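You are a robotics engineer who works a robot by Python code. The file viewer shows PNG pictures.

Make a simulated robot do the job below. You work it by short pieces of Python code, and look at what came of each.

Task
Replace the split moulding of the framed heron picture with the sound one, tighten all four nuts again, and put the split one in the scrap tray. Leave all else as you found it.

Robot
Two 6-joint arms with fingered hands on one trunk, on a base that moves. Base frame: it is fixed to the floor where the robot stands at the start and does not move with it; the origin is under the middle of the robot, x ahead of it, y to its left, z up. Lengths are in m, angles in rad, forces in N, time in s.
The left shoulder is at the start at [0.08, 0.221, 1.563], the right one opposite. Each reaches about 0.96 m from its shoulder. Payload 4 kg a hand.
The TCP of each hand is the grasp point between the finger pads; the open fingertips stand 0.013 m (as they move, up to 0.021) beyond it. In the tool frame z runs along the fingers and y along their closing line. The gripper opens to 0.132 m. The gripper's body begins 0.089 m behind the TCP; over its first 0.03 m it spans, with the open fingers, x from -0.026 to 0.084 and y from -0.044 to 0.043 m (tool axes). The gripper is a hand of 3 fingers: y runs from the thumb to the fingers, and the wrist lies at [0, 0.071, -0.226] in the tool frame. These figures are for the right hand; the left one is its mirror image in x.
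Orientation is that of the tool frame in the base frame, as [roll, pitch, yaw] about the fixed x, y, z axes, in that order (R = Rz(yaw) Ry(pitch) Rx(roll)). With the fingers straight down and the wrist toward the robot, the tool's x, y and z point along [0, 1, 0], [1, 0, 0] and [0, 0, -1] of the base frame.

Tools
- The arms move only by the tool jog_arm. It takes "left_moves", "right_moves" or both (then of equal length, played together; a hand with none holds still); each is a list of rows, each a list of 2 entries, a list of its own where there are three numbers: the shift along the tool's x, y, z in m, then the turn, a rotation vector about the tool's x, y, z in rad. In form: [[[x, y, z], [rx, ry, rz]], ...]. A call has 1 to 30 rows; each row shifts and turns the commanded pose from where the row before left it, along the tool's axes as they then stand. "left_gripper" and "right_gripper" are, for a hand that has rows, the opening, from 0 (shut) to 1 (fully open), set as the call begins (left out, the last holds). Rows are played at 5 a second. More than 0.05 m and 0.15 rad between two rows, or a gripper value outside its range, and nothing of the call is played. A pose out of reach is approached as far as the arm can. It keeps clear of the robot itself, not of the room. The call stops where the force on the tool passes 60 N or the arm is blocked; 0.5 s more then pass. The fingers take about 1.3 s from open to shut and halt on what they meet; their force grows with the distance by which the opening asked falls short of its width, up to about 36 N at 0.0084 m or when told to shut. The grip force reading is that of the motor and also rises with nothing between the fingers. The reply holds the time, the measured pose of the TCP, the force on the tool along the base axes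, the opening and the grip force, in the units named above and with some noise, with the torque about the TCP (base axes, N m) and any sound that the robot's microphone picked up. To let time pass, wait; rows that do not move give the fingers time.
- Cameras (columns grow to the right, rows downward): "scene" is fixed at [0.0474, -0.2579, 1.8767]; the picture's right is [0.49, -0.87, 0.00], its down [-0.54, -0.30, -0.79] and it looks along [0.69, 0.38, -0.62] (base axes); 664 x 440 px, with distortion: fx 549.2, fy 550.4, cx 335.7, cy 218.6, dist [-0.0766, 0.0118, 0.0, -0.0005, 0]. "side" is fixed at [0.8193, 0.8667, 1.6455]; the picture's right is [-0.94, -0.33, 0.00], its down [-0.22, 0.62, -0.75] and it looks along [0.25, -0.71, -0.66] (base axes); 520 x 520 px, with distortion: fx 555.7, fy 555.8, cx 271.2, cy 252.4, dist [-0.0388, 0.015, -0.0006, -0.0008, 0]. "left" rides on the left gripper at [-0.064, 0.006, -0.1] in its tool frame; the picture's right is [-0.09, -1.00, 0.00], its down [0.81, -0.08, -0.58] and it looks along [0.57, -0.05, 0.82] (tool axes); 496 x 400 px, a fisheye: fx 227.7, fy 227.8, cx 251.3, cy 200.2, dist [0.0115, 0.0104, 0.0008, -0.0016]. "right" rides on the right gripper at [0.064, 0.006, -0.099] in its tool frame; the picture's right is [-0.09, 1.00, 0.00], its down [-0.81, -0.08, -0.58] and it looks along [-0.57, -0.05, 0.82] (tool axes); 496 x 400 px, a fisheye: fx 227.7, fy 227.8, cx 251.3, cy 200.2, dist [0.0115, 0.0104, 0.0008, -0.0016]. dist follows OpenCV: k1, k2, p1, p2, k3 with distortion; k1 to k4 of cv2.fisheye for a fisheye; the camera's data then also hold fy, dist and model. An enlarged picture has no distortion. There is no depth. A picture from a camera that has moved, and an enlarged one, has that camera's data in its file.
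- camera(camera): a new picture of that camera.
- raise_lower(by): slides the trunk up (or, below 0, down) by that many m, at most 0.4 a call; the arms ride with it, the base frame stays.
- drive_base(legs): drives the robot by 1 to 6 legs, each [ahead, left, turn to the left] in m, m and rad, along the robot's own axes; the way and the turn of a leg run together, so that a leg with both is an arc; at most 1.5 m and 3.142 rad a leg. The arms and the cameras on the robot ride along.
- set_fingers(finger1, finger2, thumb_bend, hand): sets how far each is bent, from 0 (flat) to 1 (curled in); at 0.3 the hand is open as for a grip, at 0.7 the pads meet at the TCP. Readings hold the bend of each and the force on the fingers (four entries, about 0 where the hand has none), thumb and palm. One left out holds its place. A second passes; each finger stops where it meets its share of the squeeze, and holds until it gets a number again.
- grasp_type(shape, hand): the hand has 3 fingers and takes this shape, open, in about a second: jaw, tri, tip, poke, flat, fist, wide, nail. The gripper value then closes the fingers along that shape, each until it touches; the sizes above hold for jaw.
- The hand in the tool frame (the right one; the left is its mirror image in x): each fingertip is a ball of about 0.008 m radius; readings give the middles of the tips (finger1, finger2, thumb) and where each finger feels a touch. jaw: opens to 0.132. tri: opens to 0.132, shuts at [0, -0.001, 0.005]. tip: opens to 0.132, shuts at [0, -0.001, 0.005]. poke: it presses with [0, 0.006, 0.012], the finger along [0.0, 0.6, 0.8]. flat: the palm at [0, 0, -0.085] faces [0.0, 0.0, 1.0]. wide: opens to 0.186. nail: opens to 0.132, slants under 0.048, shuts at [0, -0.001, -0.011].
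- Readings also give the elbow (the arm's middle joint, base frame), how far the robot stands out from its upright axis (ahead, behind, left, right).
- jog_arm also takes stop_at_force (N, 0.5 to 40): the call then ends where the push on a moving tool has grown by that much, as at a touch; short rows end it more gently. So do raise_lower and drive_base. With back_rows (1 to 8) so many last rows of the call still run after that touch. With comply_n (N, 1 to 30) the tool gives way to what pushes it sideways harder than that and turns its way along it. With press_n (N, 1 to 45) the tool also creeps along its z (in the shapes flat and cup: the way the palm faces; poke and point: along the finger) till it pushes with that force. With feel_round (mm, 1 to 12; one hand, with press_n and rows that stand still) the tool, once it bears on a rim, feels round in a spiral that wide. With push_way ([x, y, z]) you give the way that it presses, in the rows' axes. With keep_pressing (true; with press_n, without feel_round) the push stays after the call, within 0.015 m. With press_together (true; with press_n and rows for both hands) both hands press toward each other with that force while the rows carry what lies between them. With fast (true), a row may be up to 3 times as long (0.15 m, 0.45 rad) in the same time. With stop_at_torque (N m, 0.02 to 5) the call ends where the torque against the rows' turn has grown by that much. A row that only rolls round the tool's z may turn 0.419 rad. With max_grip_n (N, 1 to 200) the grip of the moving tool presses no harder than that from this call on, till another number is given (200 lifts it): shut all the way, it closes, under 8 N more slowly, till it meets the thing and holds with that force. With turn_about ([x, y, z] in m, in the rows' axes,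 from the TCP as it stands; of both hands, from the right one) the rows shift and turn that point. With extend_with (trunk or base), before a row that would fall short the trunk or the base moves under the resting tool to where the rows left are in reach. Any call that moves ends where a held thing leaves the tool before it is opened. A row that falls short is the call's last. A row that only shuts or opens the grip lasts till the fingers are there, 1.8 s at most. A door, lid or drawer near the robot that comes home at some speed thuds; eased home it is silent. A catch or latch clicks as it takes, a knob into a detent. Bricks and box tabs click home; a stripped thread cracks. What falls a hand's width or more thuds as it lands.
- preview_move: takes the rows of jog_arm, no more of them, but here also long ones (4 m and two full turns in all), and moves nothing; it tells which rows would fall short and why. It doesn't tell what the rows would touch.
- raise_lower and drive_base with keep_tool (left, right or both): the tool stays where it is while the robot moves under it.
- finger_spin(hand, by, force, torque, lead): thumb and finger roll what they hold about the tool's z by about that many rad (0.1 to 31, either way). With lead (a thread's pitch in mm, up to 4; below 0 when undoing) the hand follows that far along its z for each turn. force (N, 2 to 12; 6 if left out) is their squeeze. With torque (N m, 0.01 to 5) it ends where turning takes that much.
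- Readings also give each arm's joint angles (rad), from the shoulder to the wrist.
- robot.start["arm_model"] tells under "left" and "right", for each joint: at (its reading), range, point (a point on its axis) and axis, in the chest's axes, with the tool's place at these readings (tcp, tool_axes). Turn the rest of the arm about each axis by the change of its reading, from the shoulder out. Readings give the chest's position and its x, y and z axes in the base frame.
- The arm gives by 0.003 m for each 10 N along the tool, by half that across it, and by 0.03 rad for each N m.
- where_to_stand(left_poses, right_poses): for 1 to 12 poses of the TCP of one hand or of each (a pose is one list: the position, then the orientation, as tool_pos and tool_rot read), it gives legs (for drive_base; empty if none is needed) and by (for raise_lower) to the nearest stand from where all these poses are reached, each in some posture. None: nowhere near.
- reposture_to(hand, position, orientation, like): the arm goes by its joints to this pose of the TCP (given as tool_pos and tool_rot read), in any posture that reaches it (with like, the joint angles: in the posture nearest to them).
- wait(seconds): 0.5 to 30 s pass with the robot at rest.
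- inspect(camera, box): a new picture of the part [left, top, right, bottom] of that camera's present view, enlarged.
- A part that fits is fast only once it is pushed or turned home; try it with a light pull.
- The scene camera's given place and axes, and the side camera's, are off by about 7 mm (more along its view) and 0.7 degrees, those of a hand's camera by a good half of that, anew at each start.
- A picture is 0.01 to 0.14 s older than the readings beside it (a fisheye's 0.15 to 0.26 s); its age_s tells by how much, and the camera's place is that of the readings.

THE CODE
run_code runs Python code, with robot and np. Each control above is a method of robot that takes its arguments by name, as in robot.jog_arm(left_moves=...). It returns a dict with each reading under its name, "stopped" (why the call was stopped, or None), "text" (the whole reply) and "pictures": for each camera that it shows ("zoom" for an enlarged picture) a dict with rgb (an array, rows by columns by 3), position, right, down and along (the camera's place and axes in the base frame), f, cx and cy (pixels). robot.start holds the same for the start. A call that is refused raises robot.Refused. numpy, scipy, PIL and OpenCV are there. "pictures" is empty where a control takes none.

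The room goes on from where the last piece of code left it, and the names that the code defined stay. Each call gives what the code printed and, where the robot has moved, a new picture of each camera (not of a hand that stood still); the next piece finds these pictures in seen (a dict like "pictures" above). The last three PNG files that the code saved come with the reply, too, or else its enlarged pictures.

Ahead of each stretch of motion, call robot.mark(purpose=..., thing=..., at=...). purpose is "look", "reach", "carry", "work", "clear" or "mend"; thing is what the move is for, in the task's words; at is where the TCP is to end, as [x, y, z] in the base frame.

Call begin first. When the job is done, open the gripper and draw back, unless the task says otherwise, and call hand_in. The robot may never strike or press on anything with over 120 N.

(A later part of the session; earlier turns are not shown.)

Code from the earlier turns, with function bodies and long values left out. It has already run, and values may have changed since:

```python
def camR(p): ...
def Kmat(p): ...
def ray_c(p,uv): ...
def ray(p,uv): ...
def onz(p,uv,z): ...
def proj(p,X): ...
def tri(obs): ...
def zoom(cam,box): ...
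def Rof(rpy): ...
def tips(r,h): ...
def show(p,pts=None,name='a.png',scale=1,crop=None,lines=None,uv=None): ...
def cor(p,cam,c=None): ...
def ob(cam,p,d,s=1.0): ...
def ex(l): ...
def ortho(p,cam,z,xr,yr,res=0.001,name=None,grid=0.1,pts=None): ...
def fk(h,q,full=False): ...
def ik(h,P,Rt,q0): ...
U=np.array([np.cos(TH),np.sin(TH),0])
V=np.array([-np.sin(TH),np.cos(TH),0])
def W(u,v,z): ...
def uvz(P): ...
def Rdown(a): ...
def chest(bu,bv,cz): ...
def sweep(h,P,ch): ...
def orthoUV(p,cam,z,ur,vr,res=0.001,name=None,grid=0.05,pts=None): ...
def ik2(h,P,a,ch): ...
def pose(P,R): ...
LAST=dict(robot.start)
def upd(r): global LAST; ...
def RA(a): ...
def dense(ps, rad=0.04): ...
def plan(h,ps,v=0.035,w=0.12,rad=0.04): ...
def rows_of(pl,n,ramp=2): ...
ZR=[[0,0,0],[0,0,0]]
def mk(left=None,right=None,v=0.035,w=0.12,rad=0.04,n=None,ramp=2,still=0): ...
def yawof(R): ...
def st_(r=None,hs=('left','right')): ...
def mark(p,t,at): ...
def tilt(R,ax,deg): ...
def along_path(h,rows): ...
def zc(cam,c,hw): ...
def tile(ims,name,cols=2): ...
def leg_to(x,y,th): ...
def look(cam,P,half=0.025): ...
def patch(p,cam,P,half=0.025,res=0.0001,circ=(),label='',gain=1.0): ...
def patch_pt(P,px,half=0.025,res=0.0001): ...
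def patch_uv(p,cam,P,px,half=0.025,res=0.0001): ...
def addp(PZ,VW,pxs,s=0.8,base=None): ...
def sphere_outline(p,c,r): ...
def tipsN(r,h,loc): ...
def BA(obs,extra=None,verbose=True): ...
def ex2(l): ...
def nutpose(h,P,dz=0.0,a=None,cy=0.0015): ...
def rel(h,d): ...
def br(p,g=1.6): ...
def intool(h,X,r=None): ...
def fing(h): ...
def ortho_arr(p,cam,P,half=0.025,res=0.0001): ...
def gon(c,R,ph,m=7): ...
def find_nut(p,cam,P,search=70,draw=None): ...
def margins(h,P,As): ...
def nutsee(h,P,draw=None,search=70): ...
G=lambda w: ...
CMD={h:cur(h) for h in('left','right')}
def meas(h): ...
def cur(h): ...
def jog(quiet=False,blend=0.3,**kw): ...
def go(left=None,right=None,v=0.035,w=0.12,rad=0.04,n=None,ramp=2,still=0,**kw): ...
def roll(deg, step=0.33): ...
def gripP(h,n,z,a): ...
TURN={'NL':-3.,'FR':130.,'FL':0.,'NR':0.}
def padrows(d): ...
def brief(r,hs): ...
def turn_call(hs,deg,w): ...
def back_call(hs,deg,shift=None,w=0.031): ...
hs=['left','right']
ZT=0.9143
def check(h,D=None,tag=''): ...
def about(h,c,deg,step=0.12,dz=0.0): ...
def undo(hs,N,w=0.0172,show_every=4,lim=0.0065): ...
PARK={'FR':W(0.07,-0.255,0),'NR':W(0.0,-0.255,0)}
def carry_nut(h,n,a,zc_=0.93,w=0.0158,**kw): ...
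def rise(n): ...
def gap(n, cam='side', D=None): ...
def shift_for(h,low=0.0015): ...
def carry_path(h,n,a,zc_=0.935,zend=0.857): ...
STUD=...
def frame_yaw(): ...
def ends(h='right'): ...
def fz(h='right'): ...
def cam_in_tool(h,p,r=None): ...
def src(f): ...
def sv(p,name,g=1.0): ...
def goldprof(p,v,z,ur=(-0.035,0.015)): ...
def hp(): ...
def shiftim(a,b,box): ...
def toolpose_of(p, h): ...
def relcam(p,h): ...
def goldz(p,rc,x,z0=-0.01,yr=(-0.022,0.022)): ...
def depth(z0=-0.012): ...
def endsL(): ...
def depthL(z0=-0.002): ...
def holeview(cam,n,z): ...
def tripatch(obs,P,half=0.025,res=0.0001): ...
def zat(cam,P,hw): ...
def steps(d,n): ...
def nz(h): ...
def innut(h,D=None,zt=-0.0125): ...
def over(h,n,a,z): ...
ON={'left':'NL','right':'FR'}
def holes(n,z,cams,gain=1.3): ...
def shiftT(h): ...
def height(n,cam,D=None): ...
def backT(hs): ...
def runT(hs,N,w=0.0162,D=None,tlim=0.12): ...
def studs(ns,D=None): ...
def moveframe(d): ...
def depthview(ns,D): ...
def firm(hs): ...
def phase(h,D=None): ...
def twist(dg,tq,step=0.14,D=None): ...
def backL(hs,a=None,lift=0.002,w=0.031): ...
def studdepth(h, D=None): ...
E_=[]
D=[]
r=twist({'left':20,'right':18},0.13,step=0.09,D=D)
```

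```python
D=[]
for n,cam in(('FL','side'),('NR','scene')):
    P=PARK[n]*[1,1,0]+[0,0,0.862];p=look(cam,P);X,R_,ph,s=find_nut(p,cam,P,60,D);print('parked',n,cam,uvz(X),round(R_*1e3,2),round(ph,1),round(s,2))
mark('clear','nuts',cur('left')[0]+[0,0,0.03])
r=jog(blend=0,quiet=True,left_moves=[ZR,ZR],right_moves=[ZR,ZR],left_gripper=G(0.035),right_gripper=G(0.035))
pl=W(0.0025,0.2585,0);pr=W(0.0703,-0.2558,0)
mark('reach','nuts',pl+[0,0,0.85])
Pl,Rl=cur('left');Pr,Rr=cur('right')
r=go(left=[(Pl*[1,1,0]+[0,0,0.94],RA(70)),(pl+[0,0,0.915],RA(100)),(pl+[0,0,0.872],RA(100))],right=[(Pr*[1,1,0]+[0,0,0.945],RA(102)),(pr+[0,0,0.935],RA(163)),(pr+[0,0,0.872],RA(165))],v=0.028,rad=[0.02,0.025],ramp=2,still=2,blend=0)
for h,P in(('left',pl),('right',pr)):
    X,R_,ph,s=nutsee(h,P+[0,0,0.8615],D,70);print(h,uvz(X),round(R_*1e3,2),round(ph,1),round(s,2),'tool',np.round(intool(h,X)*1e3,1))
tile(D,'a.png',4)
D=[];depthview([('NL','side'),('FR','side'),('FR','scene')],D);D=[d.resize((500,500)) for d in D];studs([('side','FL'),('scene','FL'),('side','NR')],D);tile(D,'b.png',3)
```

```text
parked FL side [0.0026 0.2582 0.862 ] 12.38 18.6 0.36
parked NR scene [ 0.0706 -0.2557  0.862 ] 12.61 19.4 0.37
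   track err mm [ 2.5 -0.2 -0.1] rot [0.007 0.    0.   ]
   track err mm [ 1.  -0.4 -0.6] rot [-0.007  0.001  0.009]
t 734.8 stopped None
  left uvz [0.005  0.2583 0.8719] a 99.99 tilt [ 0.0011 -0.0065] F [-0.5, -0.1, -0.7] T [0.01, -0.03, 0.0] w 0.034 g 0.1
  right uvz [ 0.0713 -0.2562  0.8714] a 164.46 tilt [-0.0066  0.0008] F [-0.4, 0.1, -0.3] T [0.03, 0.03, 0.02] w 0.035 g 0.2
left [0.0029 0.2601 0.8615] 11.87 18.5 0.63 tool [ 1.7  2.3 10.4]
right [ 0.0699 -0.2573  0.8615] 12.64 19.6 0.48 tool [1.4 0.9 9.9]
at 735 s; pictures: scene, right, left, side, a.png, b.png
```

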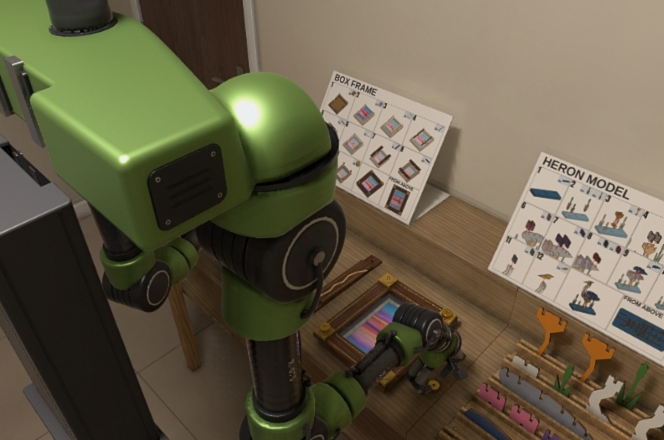

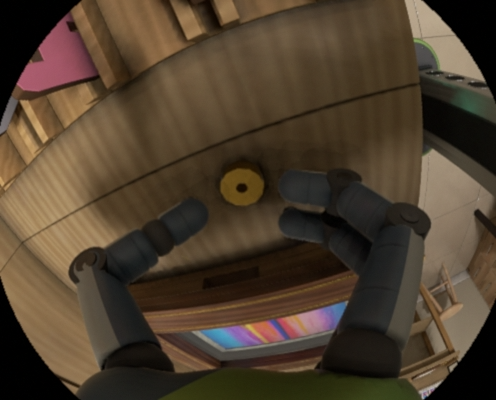

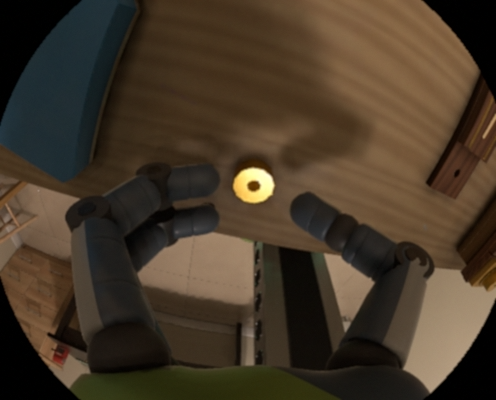

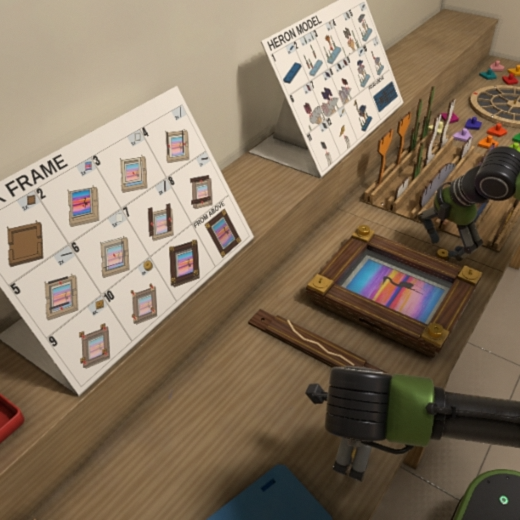

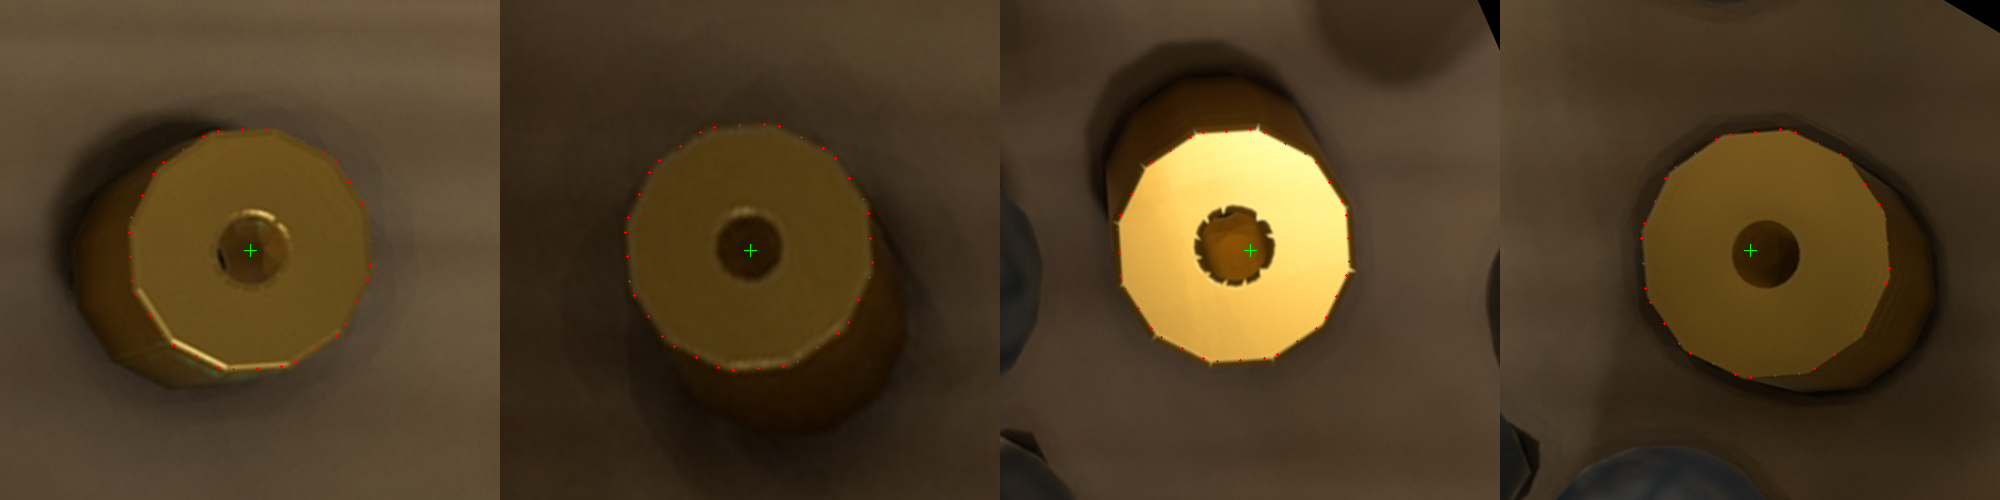

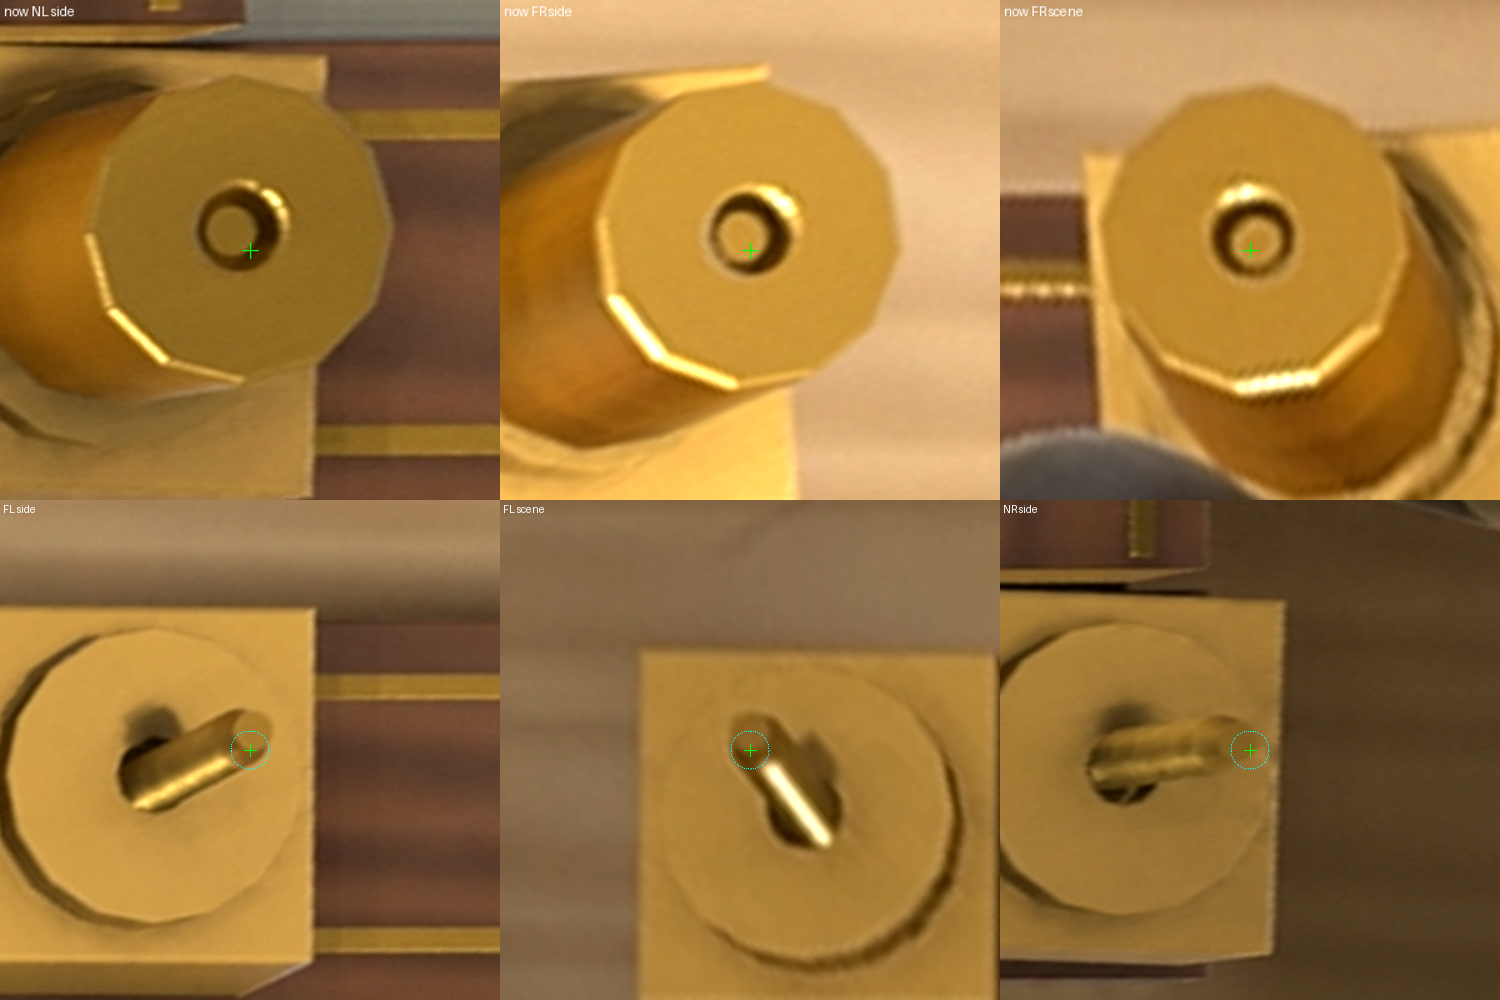

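```python
moveframe({'FL':(1.9,-0.2),'NR':(1.1,1.3),'NL':(1.8,1.2),'FR':(1.2,-0.2)})
r=jog(blend=0,left_moves=steps([0.0018,0.0005,0.0215],3),right_moves=steps([0.0008,-0.0003,0.0205],3))
r=jog(blend=0,left_moves=[ZR]*4,right_moves=[ZR]*4,press_n=3)
r=jog(blend=0,left_moves=[ZR]*7,right_moves=[ZR]*7,press_n=3,left_gripper=0.0,right_gripper=0.0,max_grip_n=5);fing('left');fing('right')
N0=[nz(h) for h in hs]
assert all(0.013<r[h+'_width']<0.019 for h in hs)
mark('carry','nuts',STUD['FL']*[1,1,0]+[0,0,0.905])
up=[[[0,0,-0.005],[0,0,0]]]*2+[ZR]*2
r=jog(blend=0,left_moves=up,right_moves=up);fing('left');fing('right')
tile(N0+[nz(h) for h in hs],'a.png')
print(margins('left',STUD['FL']*[1,1,0]+[0,0,0.937],[69,110,151]),margins('right',STUD['NR']*[1,1,0]+[0,0,0.937],[87,130,181]))
```

```text
track err mm [ 2.6  2.2 -0.2] rot [ 0.007 -0.    -0.003]
   track err mm [ 2.2 -0.6  0.6] rot [-0.007  0.001  0.009]
t 736.2 stopped None
  left uvz [0.0032 0.2609 0.8503] a 100.16 tilt [ 0.0012 -0.0065] F [0.0, 0.2, -0.4] T [0.02, 0.04, 0.02] w 0.034 g 0.0
  right uvz [ 0.0726 -0.2572  0.8521] a 164.46 tilt [-0.0066  0.0008] F [-0.8, -0.2, 0.0] T [0.02, -0.04, -0.02] w 0.035 g 0.2
   track err mm [ 2.1  0.7 -1.6] rot [ 0.005 -0.    -0.001]
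   track err mm [ 0.3 -0.8 -4.3] rot [-0.003 -0.     0.002]
t 737.6 stopped None
  left uvz [0.0027 0.2594 0.8489] a 100.05 tilt [ 0.0008 -0.0045] F [-0.9, -0.9, 1.1] T [-0.06, -0.03, -0.03] w 0.0342 g 0.1
  right uvz [ 0.0707 -0.2574  0.8472] a 164.86 tilt [-0.0025  0.0007] F [-0.5, -1.1, 4.0] T [-0.03, -0.12, -0.02] w 0.0348 g 0.0
   track err mm [-0.1 -0.1 -0.1] rot [-0.001  0.     0.   ]
   track err mm [0.4 0.2 1.3] rot [-0.001  0.002 -0.001]
t 739.9 stopped None
  left uvz [0.0026 0.2593 0.8488] a 100.05 tilt [ 0.0006 -0.0035] F [-0.1, 0.5, 3.3] T [0.01, -0.02, -0.01] w 0.0162 g 5.0
  right uvz [ 0.071  -0.2572  0.8485] a 164.92 tilt [-0.004 -0.001] F [-0.2, 0.4, 3.8] T [0.01, 0.01, 0.03] w 0.0181 g 4.9
left {'mean force': [0.15, -0.26, 2.68], 'bend': [0.71, 0.7, 0.5], 'finger forces': [2.6, 3.6, 0.0, 0.0, 6.0, 0.0], 'fingertips': [[-0.0112, 0.015, -0.0114], [0.0118, 0.0164, -0.0111], [-0.0006, -0.0172, -0.0119]], 'touch': [[-0.0065, 0.01, -0.0064], [0.0071, 0.0117, -0.0063], [0.0003, -0.0113, -0.0104]]}
right {'mean force': [0.61, -0.21, 2.45], 'bend': [0.71, 0.71, 0.49], 'finger forces': [1.7, 3.5, 0.0, 0.1, 6.4, 0.0], 'fingertips': [[0.0119, 0.0154, -0.0109], [-0.0116, 0.0161, -0.0111], [0.0001, -0.0173, -0.0133]], 'touch': [[0.0061, 0.0106, -0.0086], [-0.0076, 0.0109, -0.0057], [0.0011, -0.0122, -0.0101]]}
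   track err mm [-0.3  2.5 -0.8] rot [ 0.003 -0.    -0.001]
   track err mm [-0.   0.7 -3.5] rot [0. 0. 0.]
t 740.9 stopped None
  left uvz [0.0024 0.2618 0.858 ] a 100.11 tilt [ 0.0012 -0.0065] F [-0.1, 0.1, -0.9] T [0.03, 0.02, 0.01] w 0.0161 g 5.4
  right uvz [ 0.071  -0.2565  0.855 ] a 164.92 tilt [-0.004 -0.001] F [0.2, -0.3, 0.4] T [-0.01, -0.04, 0.03] w 0.0176 g 5.2
left {'mean force': [0.11, -0.24, -0.11], 'bend': [0.71, 0.7, 0.5], 'finger forces': [2.4, 3.0, 0.0, 0.0, 4.5, 0.0], 'fingertips': [[-0.0112, 0.015, -0.0114], [0.012, 0.0165, -0.0101], [-0.0006, -0.0172, -0.0119]], 'touch': [[-0.0066, 0.0097, -0.006], [0.0071, 0.0119, -0.0084], [0.0001, -0.0104, -0.0119]]}
right {'mean force': [-0.13, -0.37, -0.65], 'bend': [0.71, 0.71, 0.49], 'finger forces': [1.8, 2.6, 0.0, 0.1, 3.8, 0.0], 'fingertips': [[0.0117, 0.0156, -0.0102], [-0.0116, 0.0161, -0.0111], [0.0001, -0.0173, -0.0133]], 'touch': [[0.0059, 0.0114, -0.0084], [-0.0069, 0.0113, -0.0082], [0.0007, -0.0113, -0.0128]]}
{69: 0.44, 110: 0.8, 151: 0.11} {87: 0.02, 130: 0.49, 181: 0.17}
at 741 s; pictures: scene, right, left, side, a.png
```

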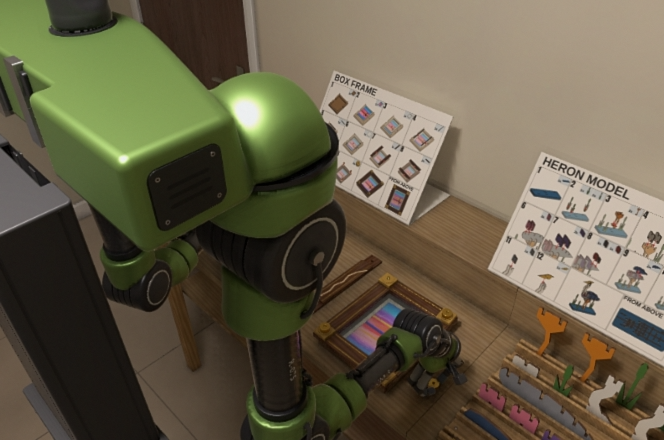

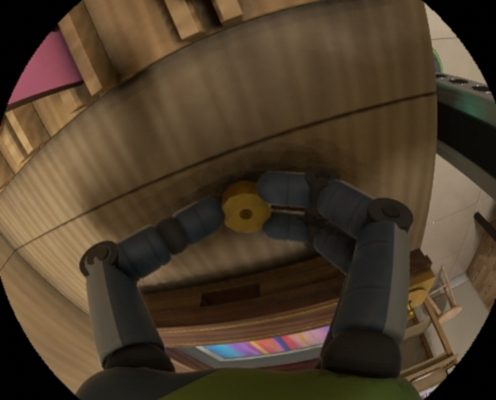

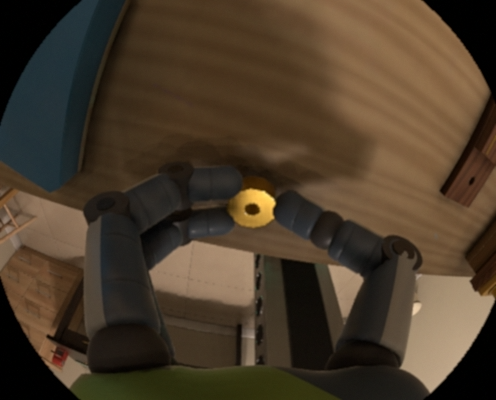

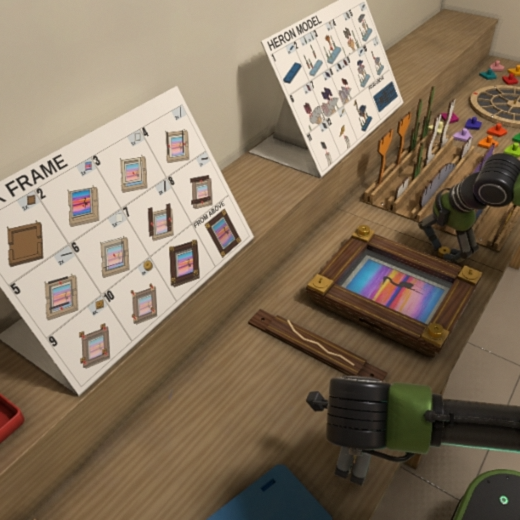

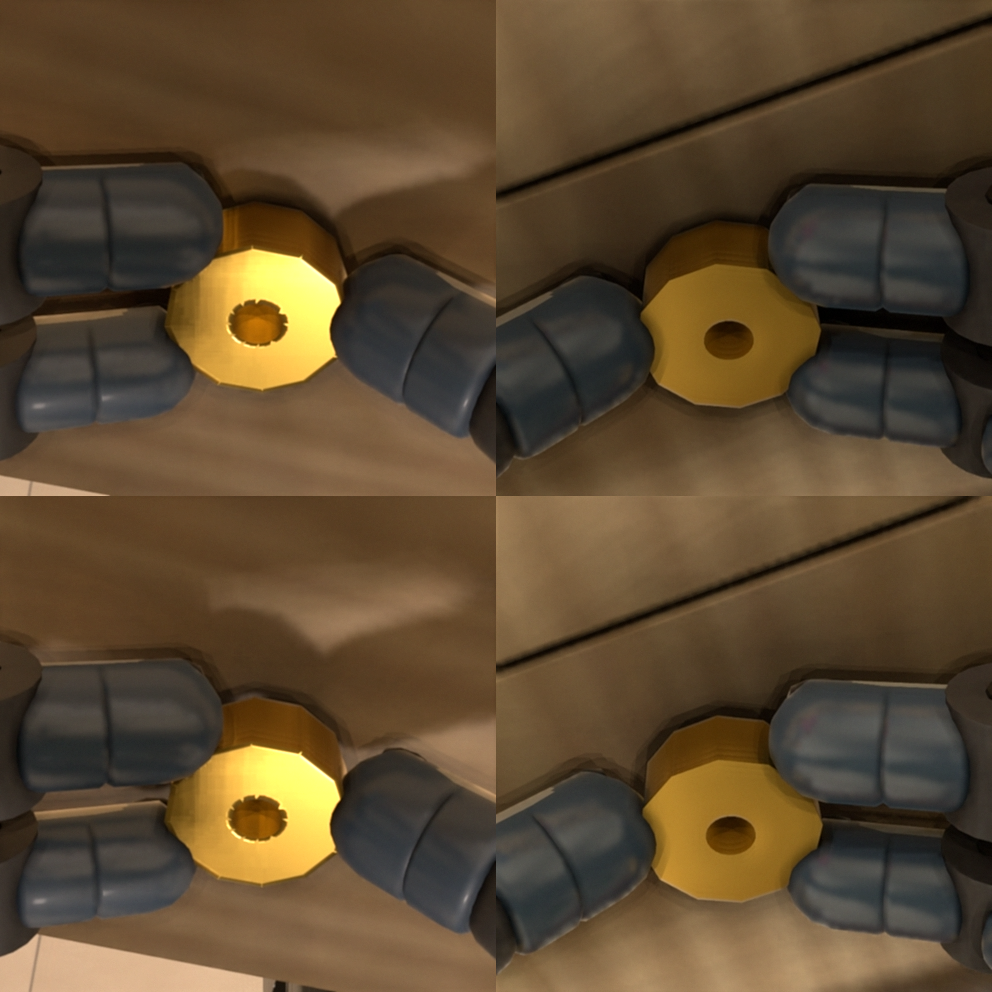

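```python
CMD['left']=(W(0.0024,0.2605,0.8585),RA(100));CMD['right']=(W(0.071,-0.2565,0.856),RA(165))
ON={'left':'FL','right':'NR'};RNG={'left':(62,151),'right':(87,181)}
print(margins('left',STUD['FL']*[1,1,0]+[0,0,0.902],[55,62,69,110,151]),margins('right',STUD['NR']*[1,1,0]+[0,0,0.902],[87,130,181]))
Pl,Rl=cur('left');Pr,Rr=cur('right')
r=go(left=[(Pl*[1,1,0]+[0,0,0.93],RA(103)),(over('left','FL',151,0.94),RA(150)),(over('left','FL',151,0.926),RA(151))],right=[(Pr*[1,1,0]+[0,0,0.94],RA(166)),(over('right','NR',181,0.94),RA(180)),(over('right','NR',181,0.926),RA(181))],v=0.025,rad=[0.03,0.008],ramp=3,still=2,blend=0);fing('left');fing('right')
PA,oA,DA=holes('FL',0.938,['left','side','scene']);PB,oB,DB=holes('NR',0.938,['right','side','scene'])
tile(DA+DB,'a.png',3)
```

```text
{55: 'X', 62: 0.35, 69: 0.51, 110: 0.9, 151: 0.14} {87: 0.1, 130: 0.56, 181: 0.19}
   track err mm [-95.8 109.2   9.4] rot [-0.003  0.007  0.367]
   track err mm [ 43.7 -48.4  15.3] rot [-0.008  0.002  0.163]
t 744.0 stopped stopped in row 14 (right hand): the held thing left the tool; the commanded pose is now the measured one
  left uvz [0.1284 0.1131 0.9354] a 129.97 tilt [-0.0064 -0.0033] F [0.6, 0.4, 0.1] T [0.03, 0.03, -0.01] w 0.0157 g 4.8
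  right uvz [ 0.0397 -0.2235  0.9413] a 171.68 tilt [-0.0079 -0.0019] F [-0.4, 0.2, 0.0] T [-0.02, -0.01, -0.02] w 0.0044 g 0.0
left {'bend': [0.71, 0.71, 0.5], 'finger forces': [1.9, 3.6, 0.0, 0.1, 4.7, 0.0], 'fingertips': [[-0.0123, 0.0149, -0.0094], [0.0119, 0.0163, -0.011], [-0.0006, -0.0172, -0.0119]], 'touch': [[-0.007, 0.0096, -0.0078], [0.0066, 0.0123, -0.0061], [-0.0002, -0.01, -0.0121]]}
right {'bend': [0.74, 0.74, 0.56], 'finger forces': [0.1, 0.0, 0.1, 0.0, 0.0, 0.0], 'fingertips': [[0.0118, 0.0098, -0.0104], [-0.0124, 0.0095, -0.0114], [-0.0004, -0.0108, -0.0123]]}
at 744 s; pictures: scene, right, left, side, a.png
```

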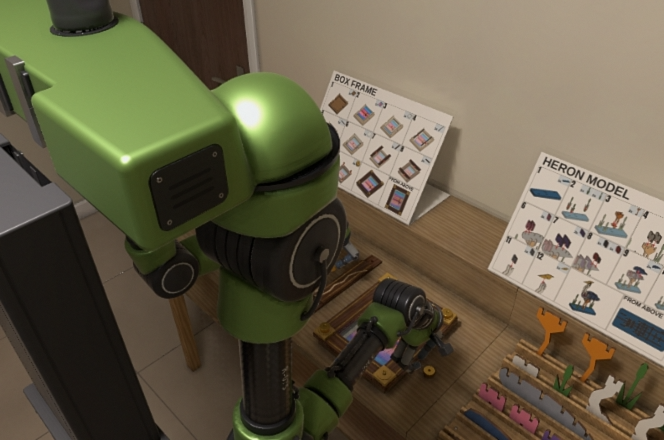

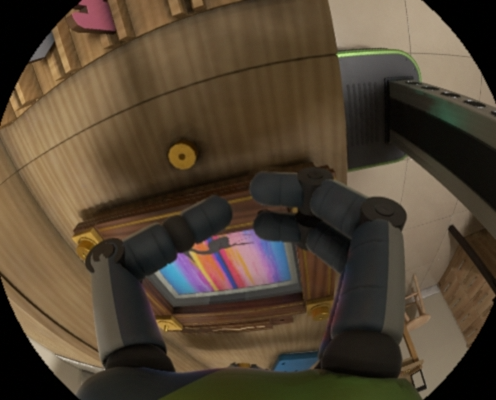

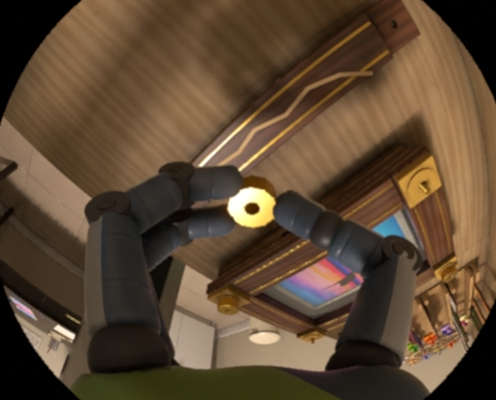

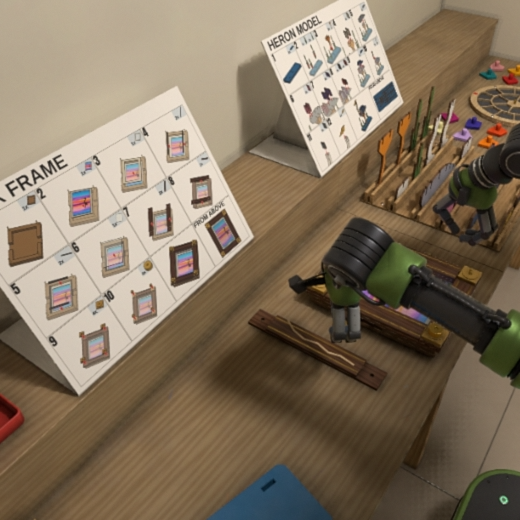

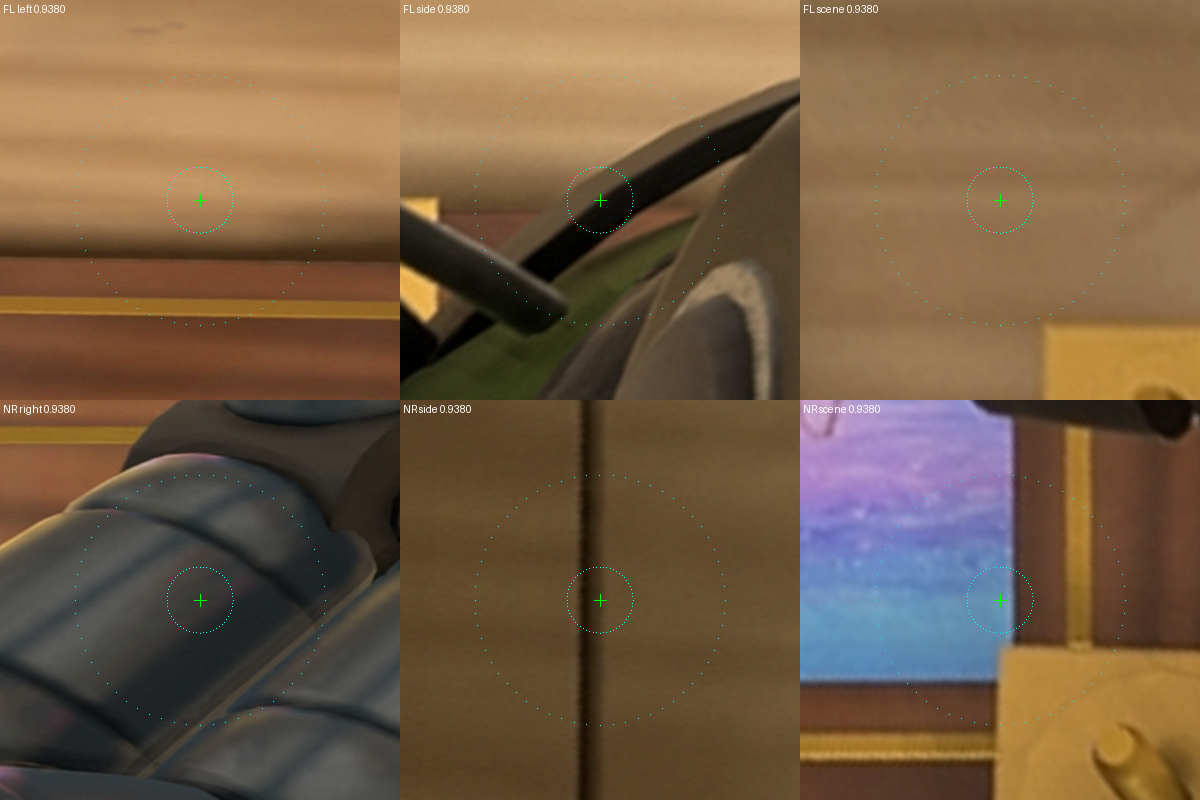

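```python
print(LAST['text'].split('\n')[-3:])
ps_=cor(robot.camera(camera='scene')['pictures']['scene'],'scene');X0=onz(ps_,(429,369),0.862);print(uvz(X0))
D=[]
for cam in('scene','right','side'):
    p=look(cam,X0,0.03);X,R_,ph,s=find_nut(p,cam,X0,90,D);print(cam,uvz(X),round(R_*1e3,2),round(ph,1),round(s,2))
tile(D,'a.png',3)
p=look('scene',X0,0.04);sv(p,'b.png',1.6)
sv(look('right',X0,0.03),'c.png',1.6)
```

```text
['chest position: [0.3774, 0.2569, 1.5233]', 'chest axes: [[0.9668, -0.2555, -0.0015], [0.2555, 0.9668, -0.0003], [0.0015, -0.0001, 1.0]]', 'stopped in row 14 (right hand): the held thing left the tool; the commanded pose is now the measured one']
[ 0.0975 -0.2229  0.862 ]
scene [ 0.095  -0.2251  0.862 ] 12.65 7.3 0.48
right [ 0.0959 -0.2273  0.862 ] 12.56 7.0 0.52
side [ 0.1012 -0.2303  0.862 ] 12.46 14.7 0.13
at 744 s; pictures: a.png, b.png, c.png
```

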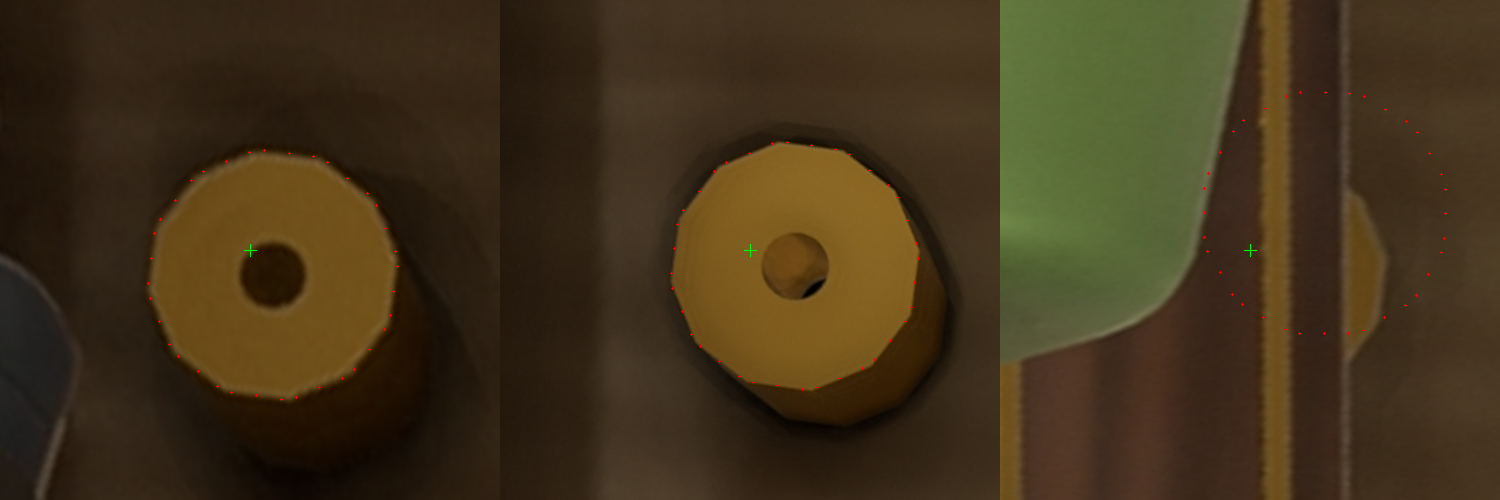

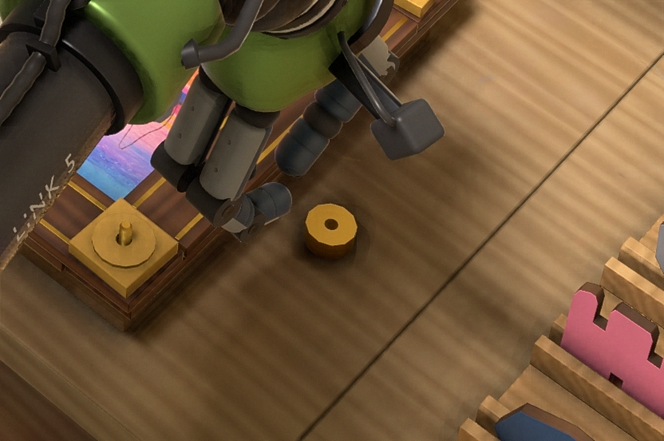

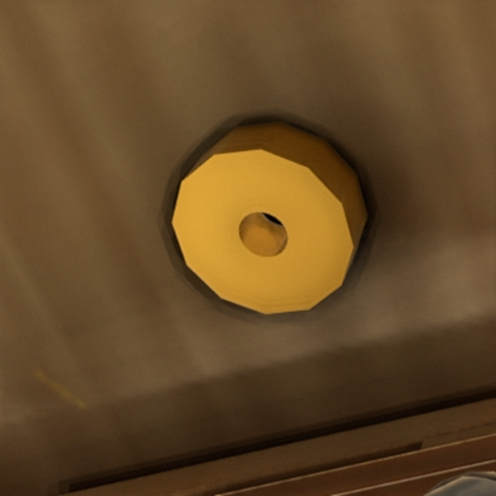

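```python
pr=W(0.0952,-0.2262,0)
print(margins('right',pr+[0,0,0.849],[176,181,184]),margins('right',pr+[0,0,0.93],[181,184]))
mark('mend','nuts',pr+[0,0,0.849])
r=go(left=[(over('left','FL',151,0.94),RA(150)),(over('left','FL',151,0.926),RA(151))],right=[(pr+[0,0,0.93],RA(181)),(pr+[0,0,0.90],RA(182))],v=0.02,rad=[0.008,0.008],ramp=2,still=2,blend=0,right_gripper=G(0.035));fing('left')
PA,oA,DA=holes('FL',0.938,['left','side','scene'])
D=[];X,R_,ph,s=nutsee('right',pr+[0,0,0.8615],D,70);print(uvz(X),round(R_*1e3,2),round(s,2),'tool',np.round(intool('right',X)*1e3,1))
tile(DA+[D[0].resize((400,400))],'a.png',4)
sv(look('scene',pr+[0,0,0.89],0.07),'b.png',1.6)
```

```text
{176: 0.07, 181: -0.08, 184: -0.17} {181: -0.09, 184: -0.16}
   track err mm [-31.2  36.1  11.9] rot [ 0.001 -0.003  0.134]
   track err mm [-12.4   1.3  34.2] rot [-0.001  0.001  0.068]
t 745.8 stopped None
  left uvz [0.193  0.04   0.9379] a 143.32 tilt [0.0023 0.0021] F [0.9, 0.5, 0.4] T [-0.01, 0.01, -0.04] w 0.0157 g 4.6
  right uvz [ 0.0828 -0.2249  0.9342] a 178.10 tilt [-0.0006 -0.001 ] F [0.3, 0.4, -0.2] T [0.03, 0.02, 0.0] w 0.0344 g 0.1
left {'bend': [0.71, 0.71, 0.5], 'finger forces': [1.8, 3.6, 0.0, 0.0, 4.6, 0.1], 'fingertips': [[-0.0123, 0.0149, -0.0094], [0.0119, 0.0163, -0.011], [-0.0006, -0.0172, -0.0119]], 'touch': [[-0.0066, 0.0103, -0.0082], [0.0071, 0.0115, -0.0056], [-0.0003, -0.0107, -0.012]]}
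[ 0.0949 -0.2263  0.8615] 12.5 0.39 tool [  1.  -12.1  72.7]
at 746 s; pictures: scene, right, left, side, a.png, b.png
```

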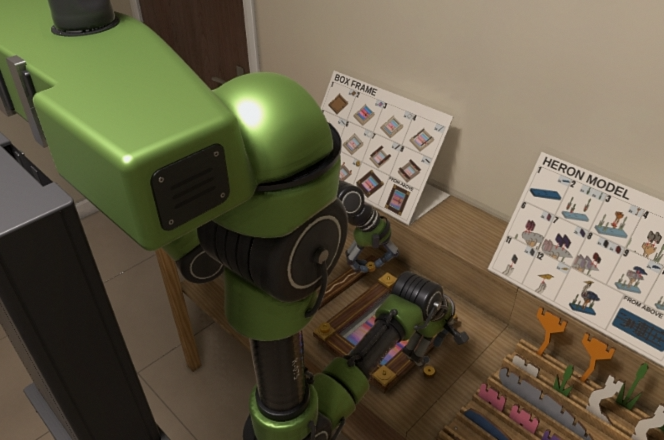

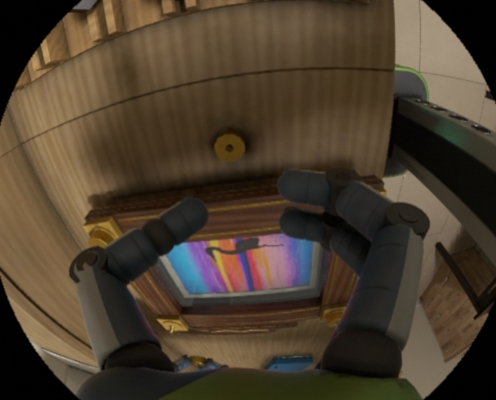

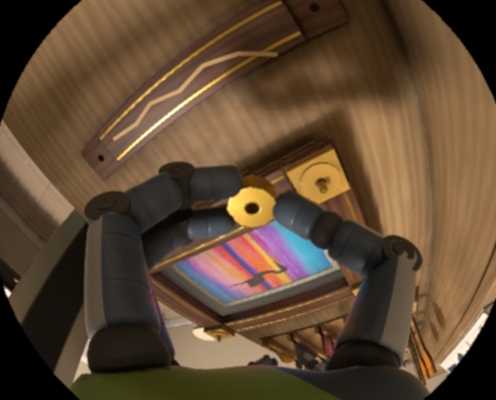

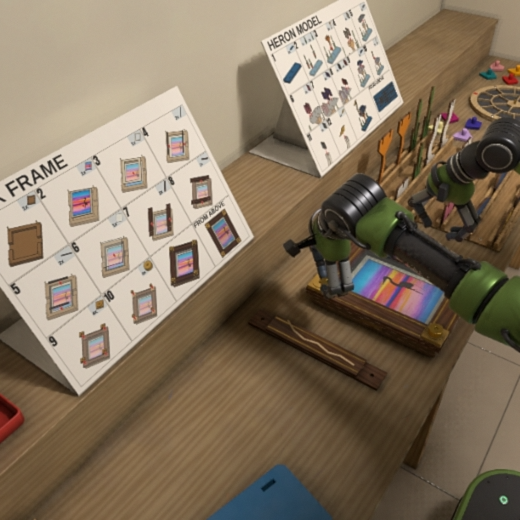

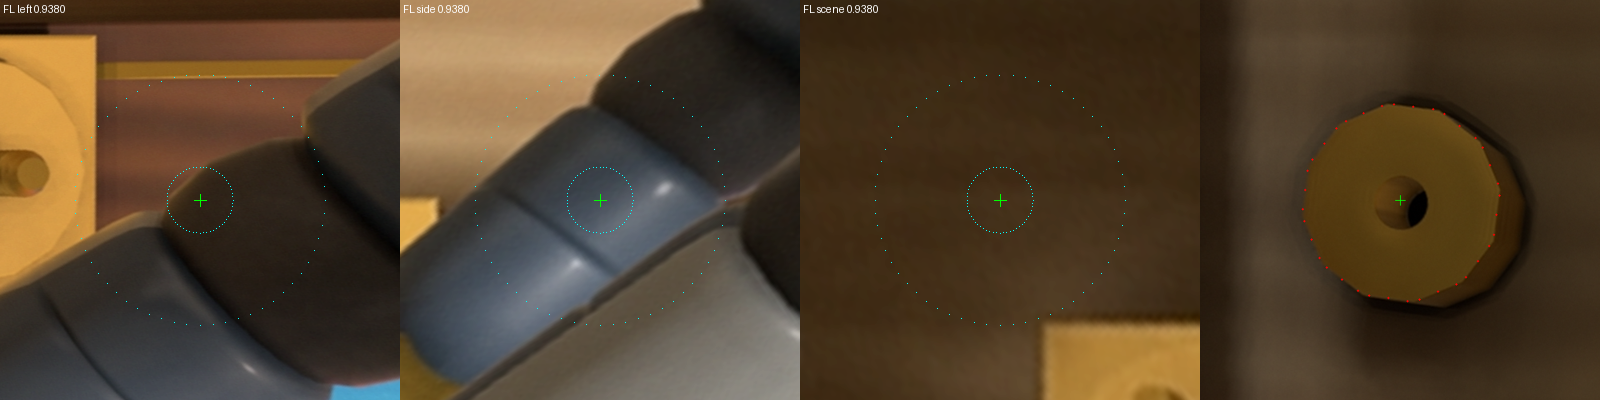

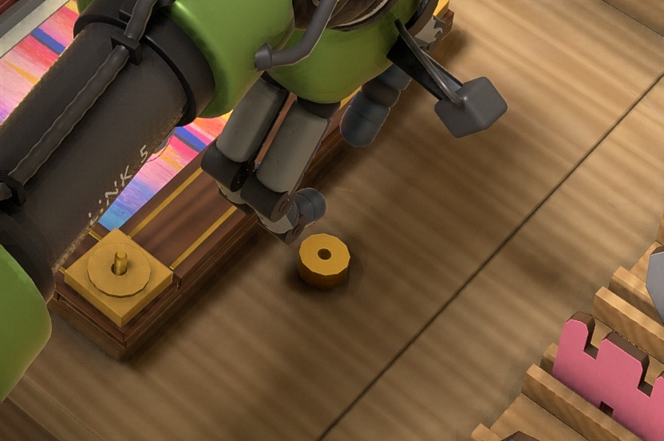

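```python
print([l for l in LAST['text'].split('\n') if not l.startswith(('left_','right_','chest'))])
for h in hs: CMD[h]=meas(h)
pr=W(0.0955,-0.2283,0)
r=go(left=[(over('left','FL',151,0.939),RA(150)),(over('left','FL',151,0.926),RA(151))],right=[(pr+[0,0,0.92],RA(176)),(pr+[0,0,0.872],RA(176))],v=0.012,rad=[0.008,0.008],ramp=2,still=2,blend=0);fing('left');fing('right')
PA,oA,DA=holes('FL',0.938,['left','side','scene'])
D=[];X,R_,ph,s=nutsee('right',pr+[0,0,0.8615],D,70);print(uvz(X),round(R_*1e3,2),round(s,2),'tool',np.round(intool('right',X)*1e3,1))
tile(DA+[D[0].resize((400,400))],'a.png',4)
sv(look('scene',pr+[0,0,0.88]-0.02*U,0.07),'b.png',1.6)
sv(zoom('right',[250,150,450,330]),'c.png',1.7)
```

```text
['clock: 745.8', 'right hand out of reach, approached as far as the arm can: row 6 (row 6: joint 6 at its end (1 is at the shoulder); short by 0.01 m and 0.035 rad)', "left joints allow a turn about the tool's z of: [2.269, -0.175]", "right joints allow a turn about the tool's z of: [1.745, 0.0]", 'trunk travel left (down, up): [-0.776, 0.064]', 'robot x, y, heading: [0.3727, 0.2554, -0.256]', 'stands out: [0.664, 0.29, 0.307, 0.299]']
   track err mm [-2.3 -0.8  1. ] rot [-0.002  0.005  0.004]
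   track err mm [-0.4 -0.1 -3.2] rot [-0.004  0.002 -0.004]
t 748.0 stopped None
  left uvz [0.2219 0.0031 0.927 ] a 150.77 tilt [-0.0038 -0.0036] F [-0.2, -0.5, -0.2] T [-0.04, 0.04, 0.03] w 0.0157 g 4.9
  right uvz [ 0.0951 -0.2284  0.8688] a 176.21 tilt [-0.0037 -0.0018] F [1.4, 0.3, 0.4] T [0.01, -0.01, -0.03] w 0.0344 g 0.0
left {'mean force': [-0.19, 0.52, -0.47], 'bend': [0.71, 0.71, 0.5], 'finger forces': [1.9, 3.7, 0.1, 0.0, 4.6, 0.0], 'fingertips': [[-0.0123, 0.0149, -0.0094], [0.0119, 0.0163, -0.011], [-0.0006, -0.0172, -0.0119]], 'touch': [[-0.0069, 0.0104, -0.0074], [0.0076, 0.011, -0.0056], [-0.0003, -0.0103, -0.0123]]}
right {'mean force': [0.2, 0.36, -0.03], 'bend': [0.64, 0.64, 0.48], 'finger forces': [0.1, 0.1, 0.0, 0.1, 0.0, 0.0], 'fingertips': [[0.0125, 0.025, -0.0102], [-0.0113, 0.026, -0.0114], [-0.0006, -0.0268, -0.0118]]}
[ 0.0954 -0.2268  0.8615] 12.49 0.38 tool [-1.6 -0.2  7.3]
at 748 s; pictures: scene, right, left, side, a.png, b.png, c.png
```

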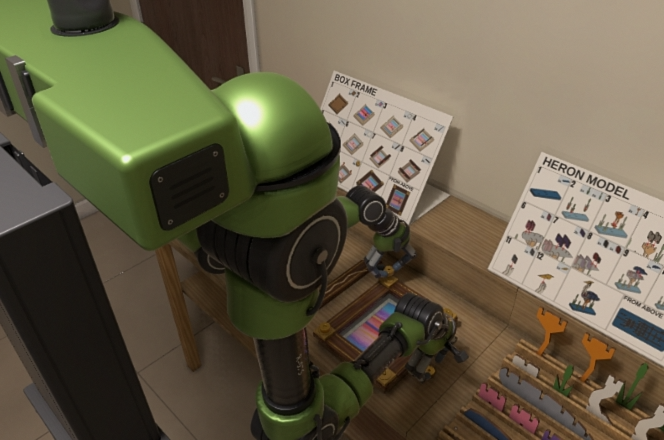

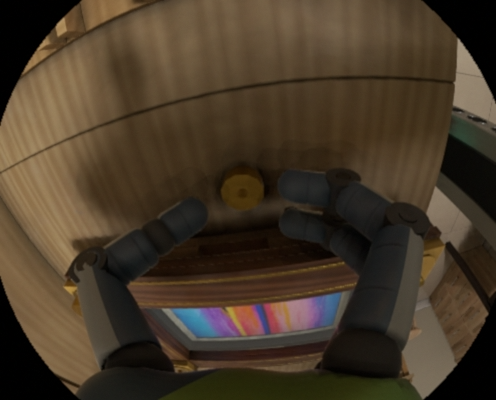

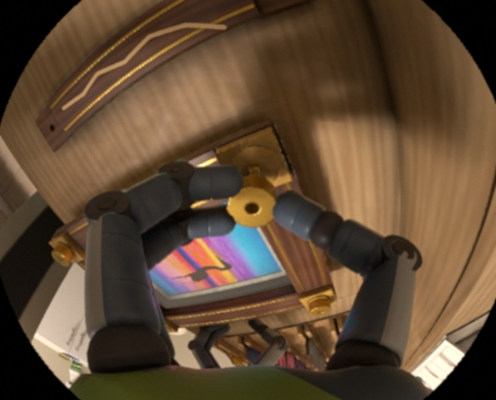

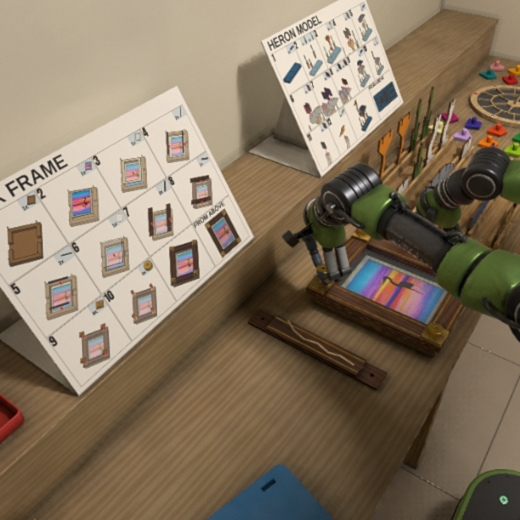

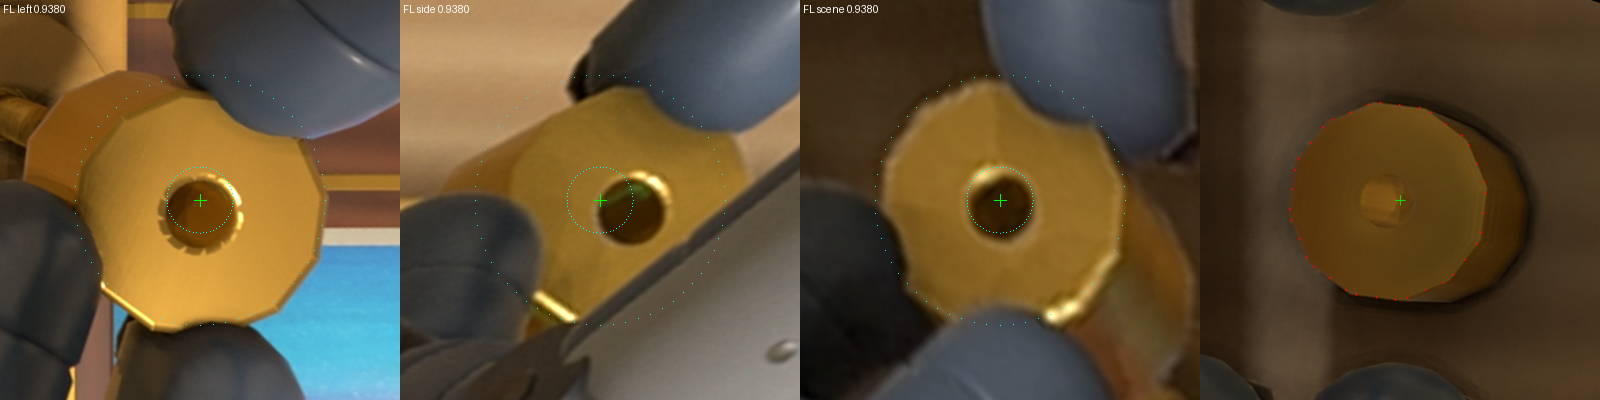

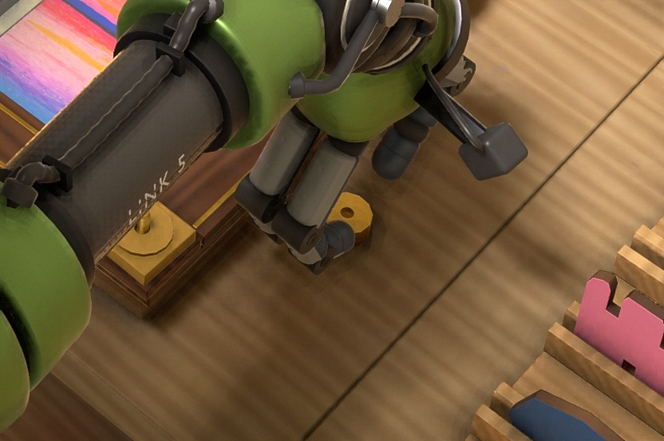

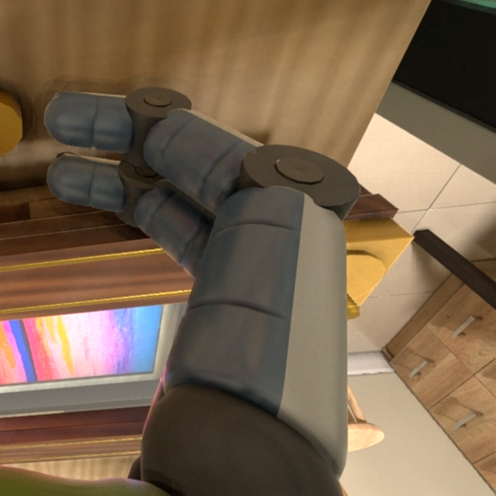

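```python
R=cur('left')[1];dl=R.T@(0.0021*U+0.0014*V+[0,0,-0.010])
r=jog(blend=0,left_moves=steps(dl,4)+[ZR,ZR],right_moves=steps([0,-0.001,0.0175],4)+[ZR,ZR],stop_at_force=3);fing('right')
PA,oA,DA=holes('FL',0.930,['left','side','scene'])
tile(DA,'a.png',3)
sv(look('scene',pr+[0,0,0.87]-0.03*U,0.06),'b.png',1.6)
```

```text
track err mm [-0.1 -1.5 -0.4] rot [-0.002  0.005  0.004]
   track err mm [ 0.1  0.1 -1.5] rot [-0.004  0.002 -0.004]
t 749.4 stopped None
  left uvz [0.2262 0.0039 0.9156] a 150.77 tilt [-0.0038 -0.0036] F [0.0, 0.4, -0.3] T [0.0, 0.01, 0.03] w 0.0157 g 4.9
  right uvz [ 0.0966 -0.2283  0.853 ] a 176.21 tilt [-0.0037 -0.0018] F [0.7, -0.9, -1.0] T [-0.02, -0.03, -0.04] w 0.0344 g 0.1
right {'mean force': [0.35, 0.3, -0.61], 'bend': [0.64, 0.64, 0.48], 'finger forces': [0.0, 0.0, 0.0, 0.0, 0.1, 0.0], 'fingertips': [[0.0125, 0.025, -0.0102], [-0.0113, 0.026, -0.0114], [-0.0006, -0.0268, -0.0118]]}
at 749 s; pictures: scene, right, left, side, a.png, b.png
```

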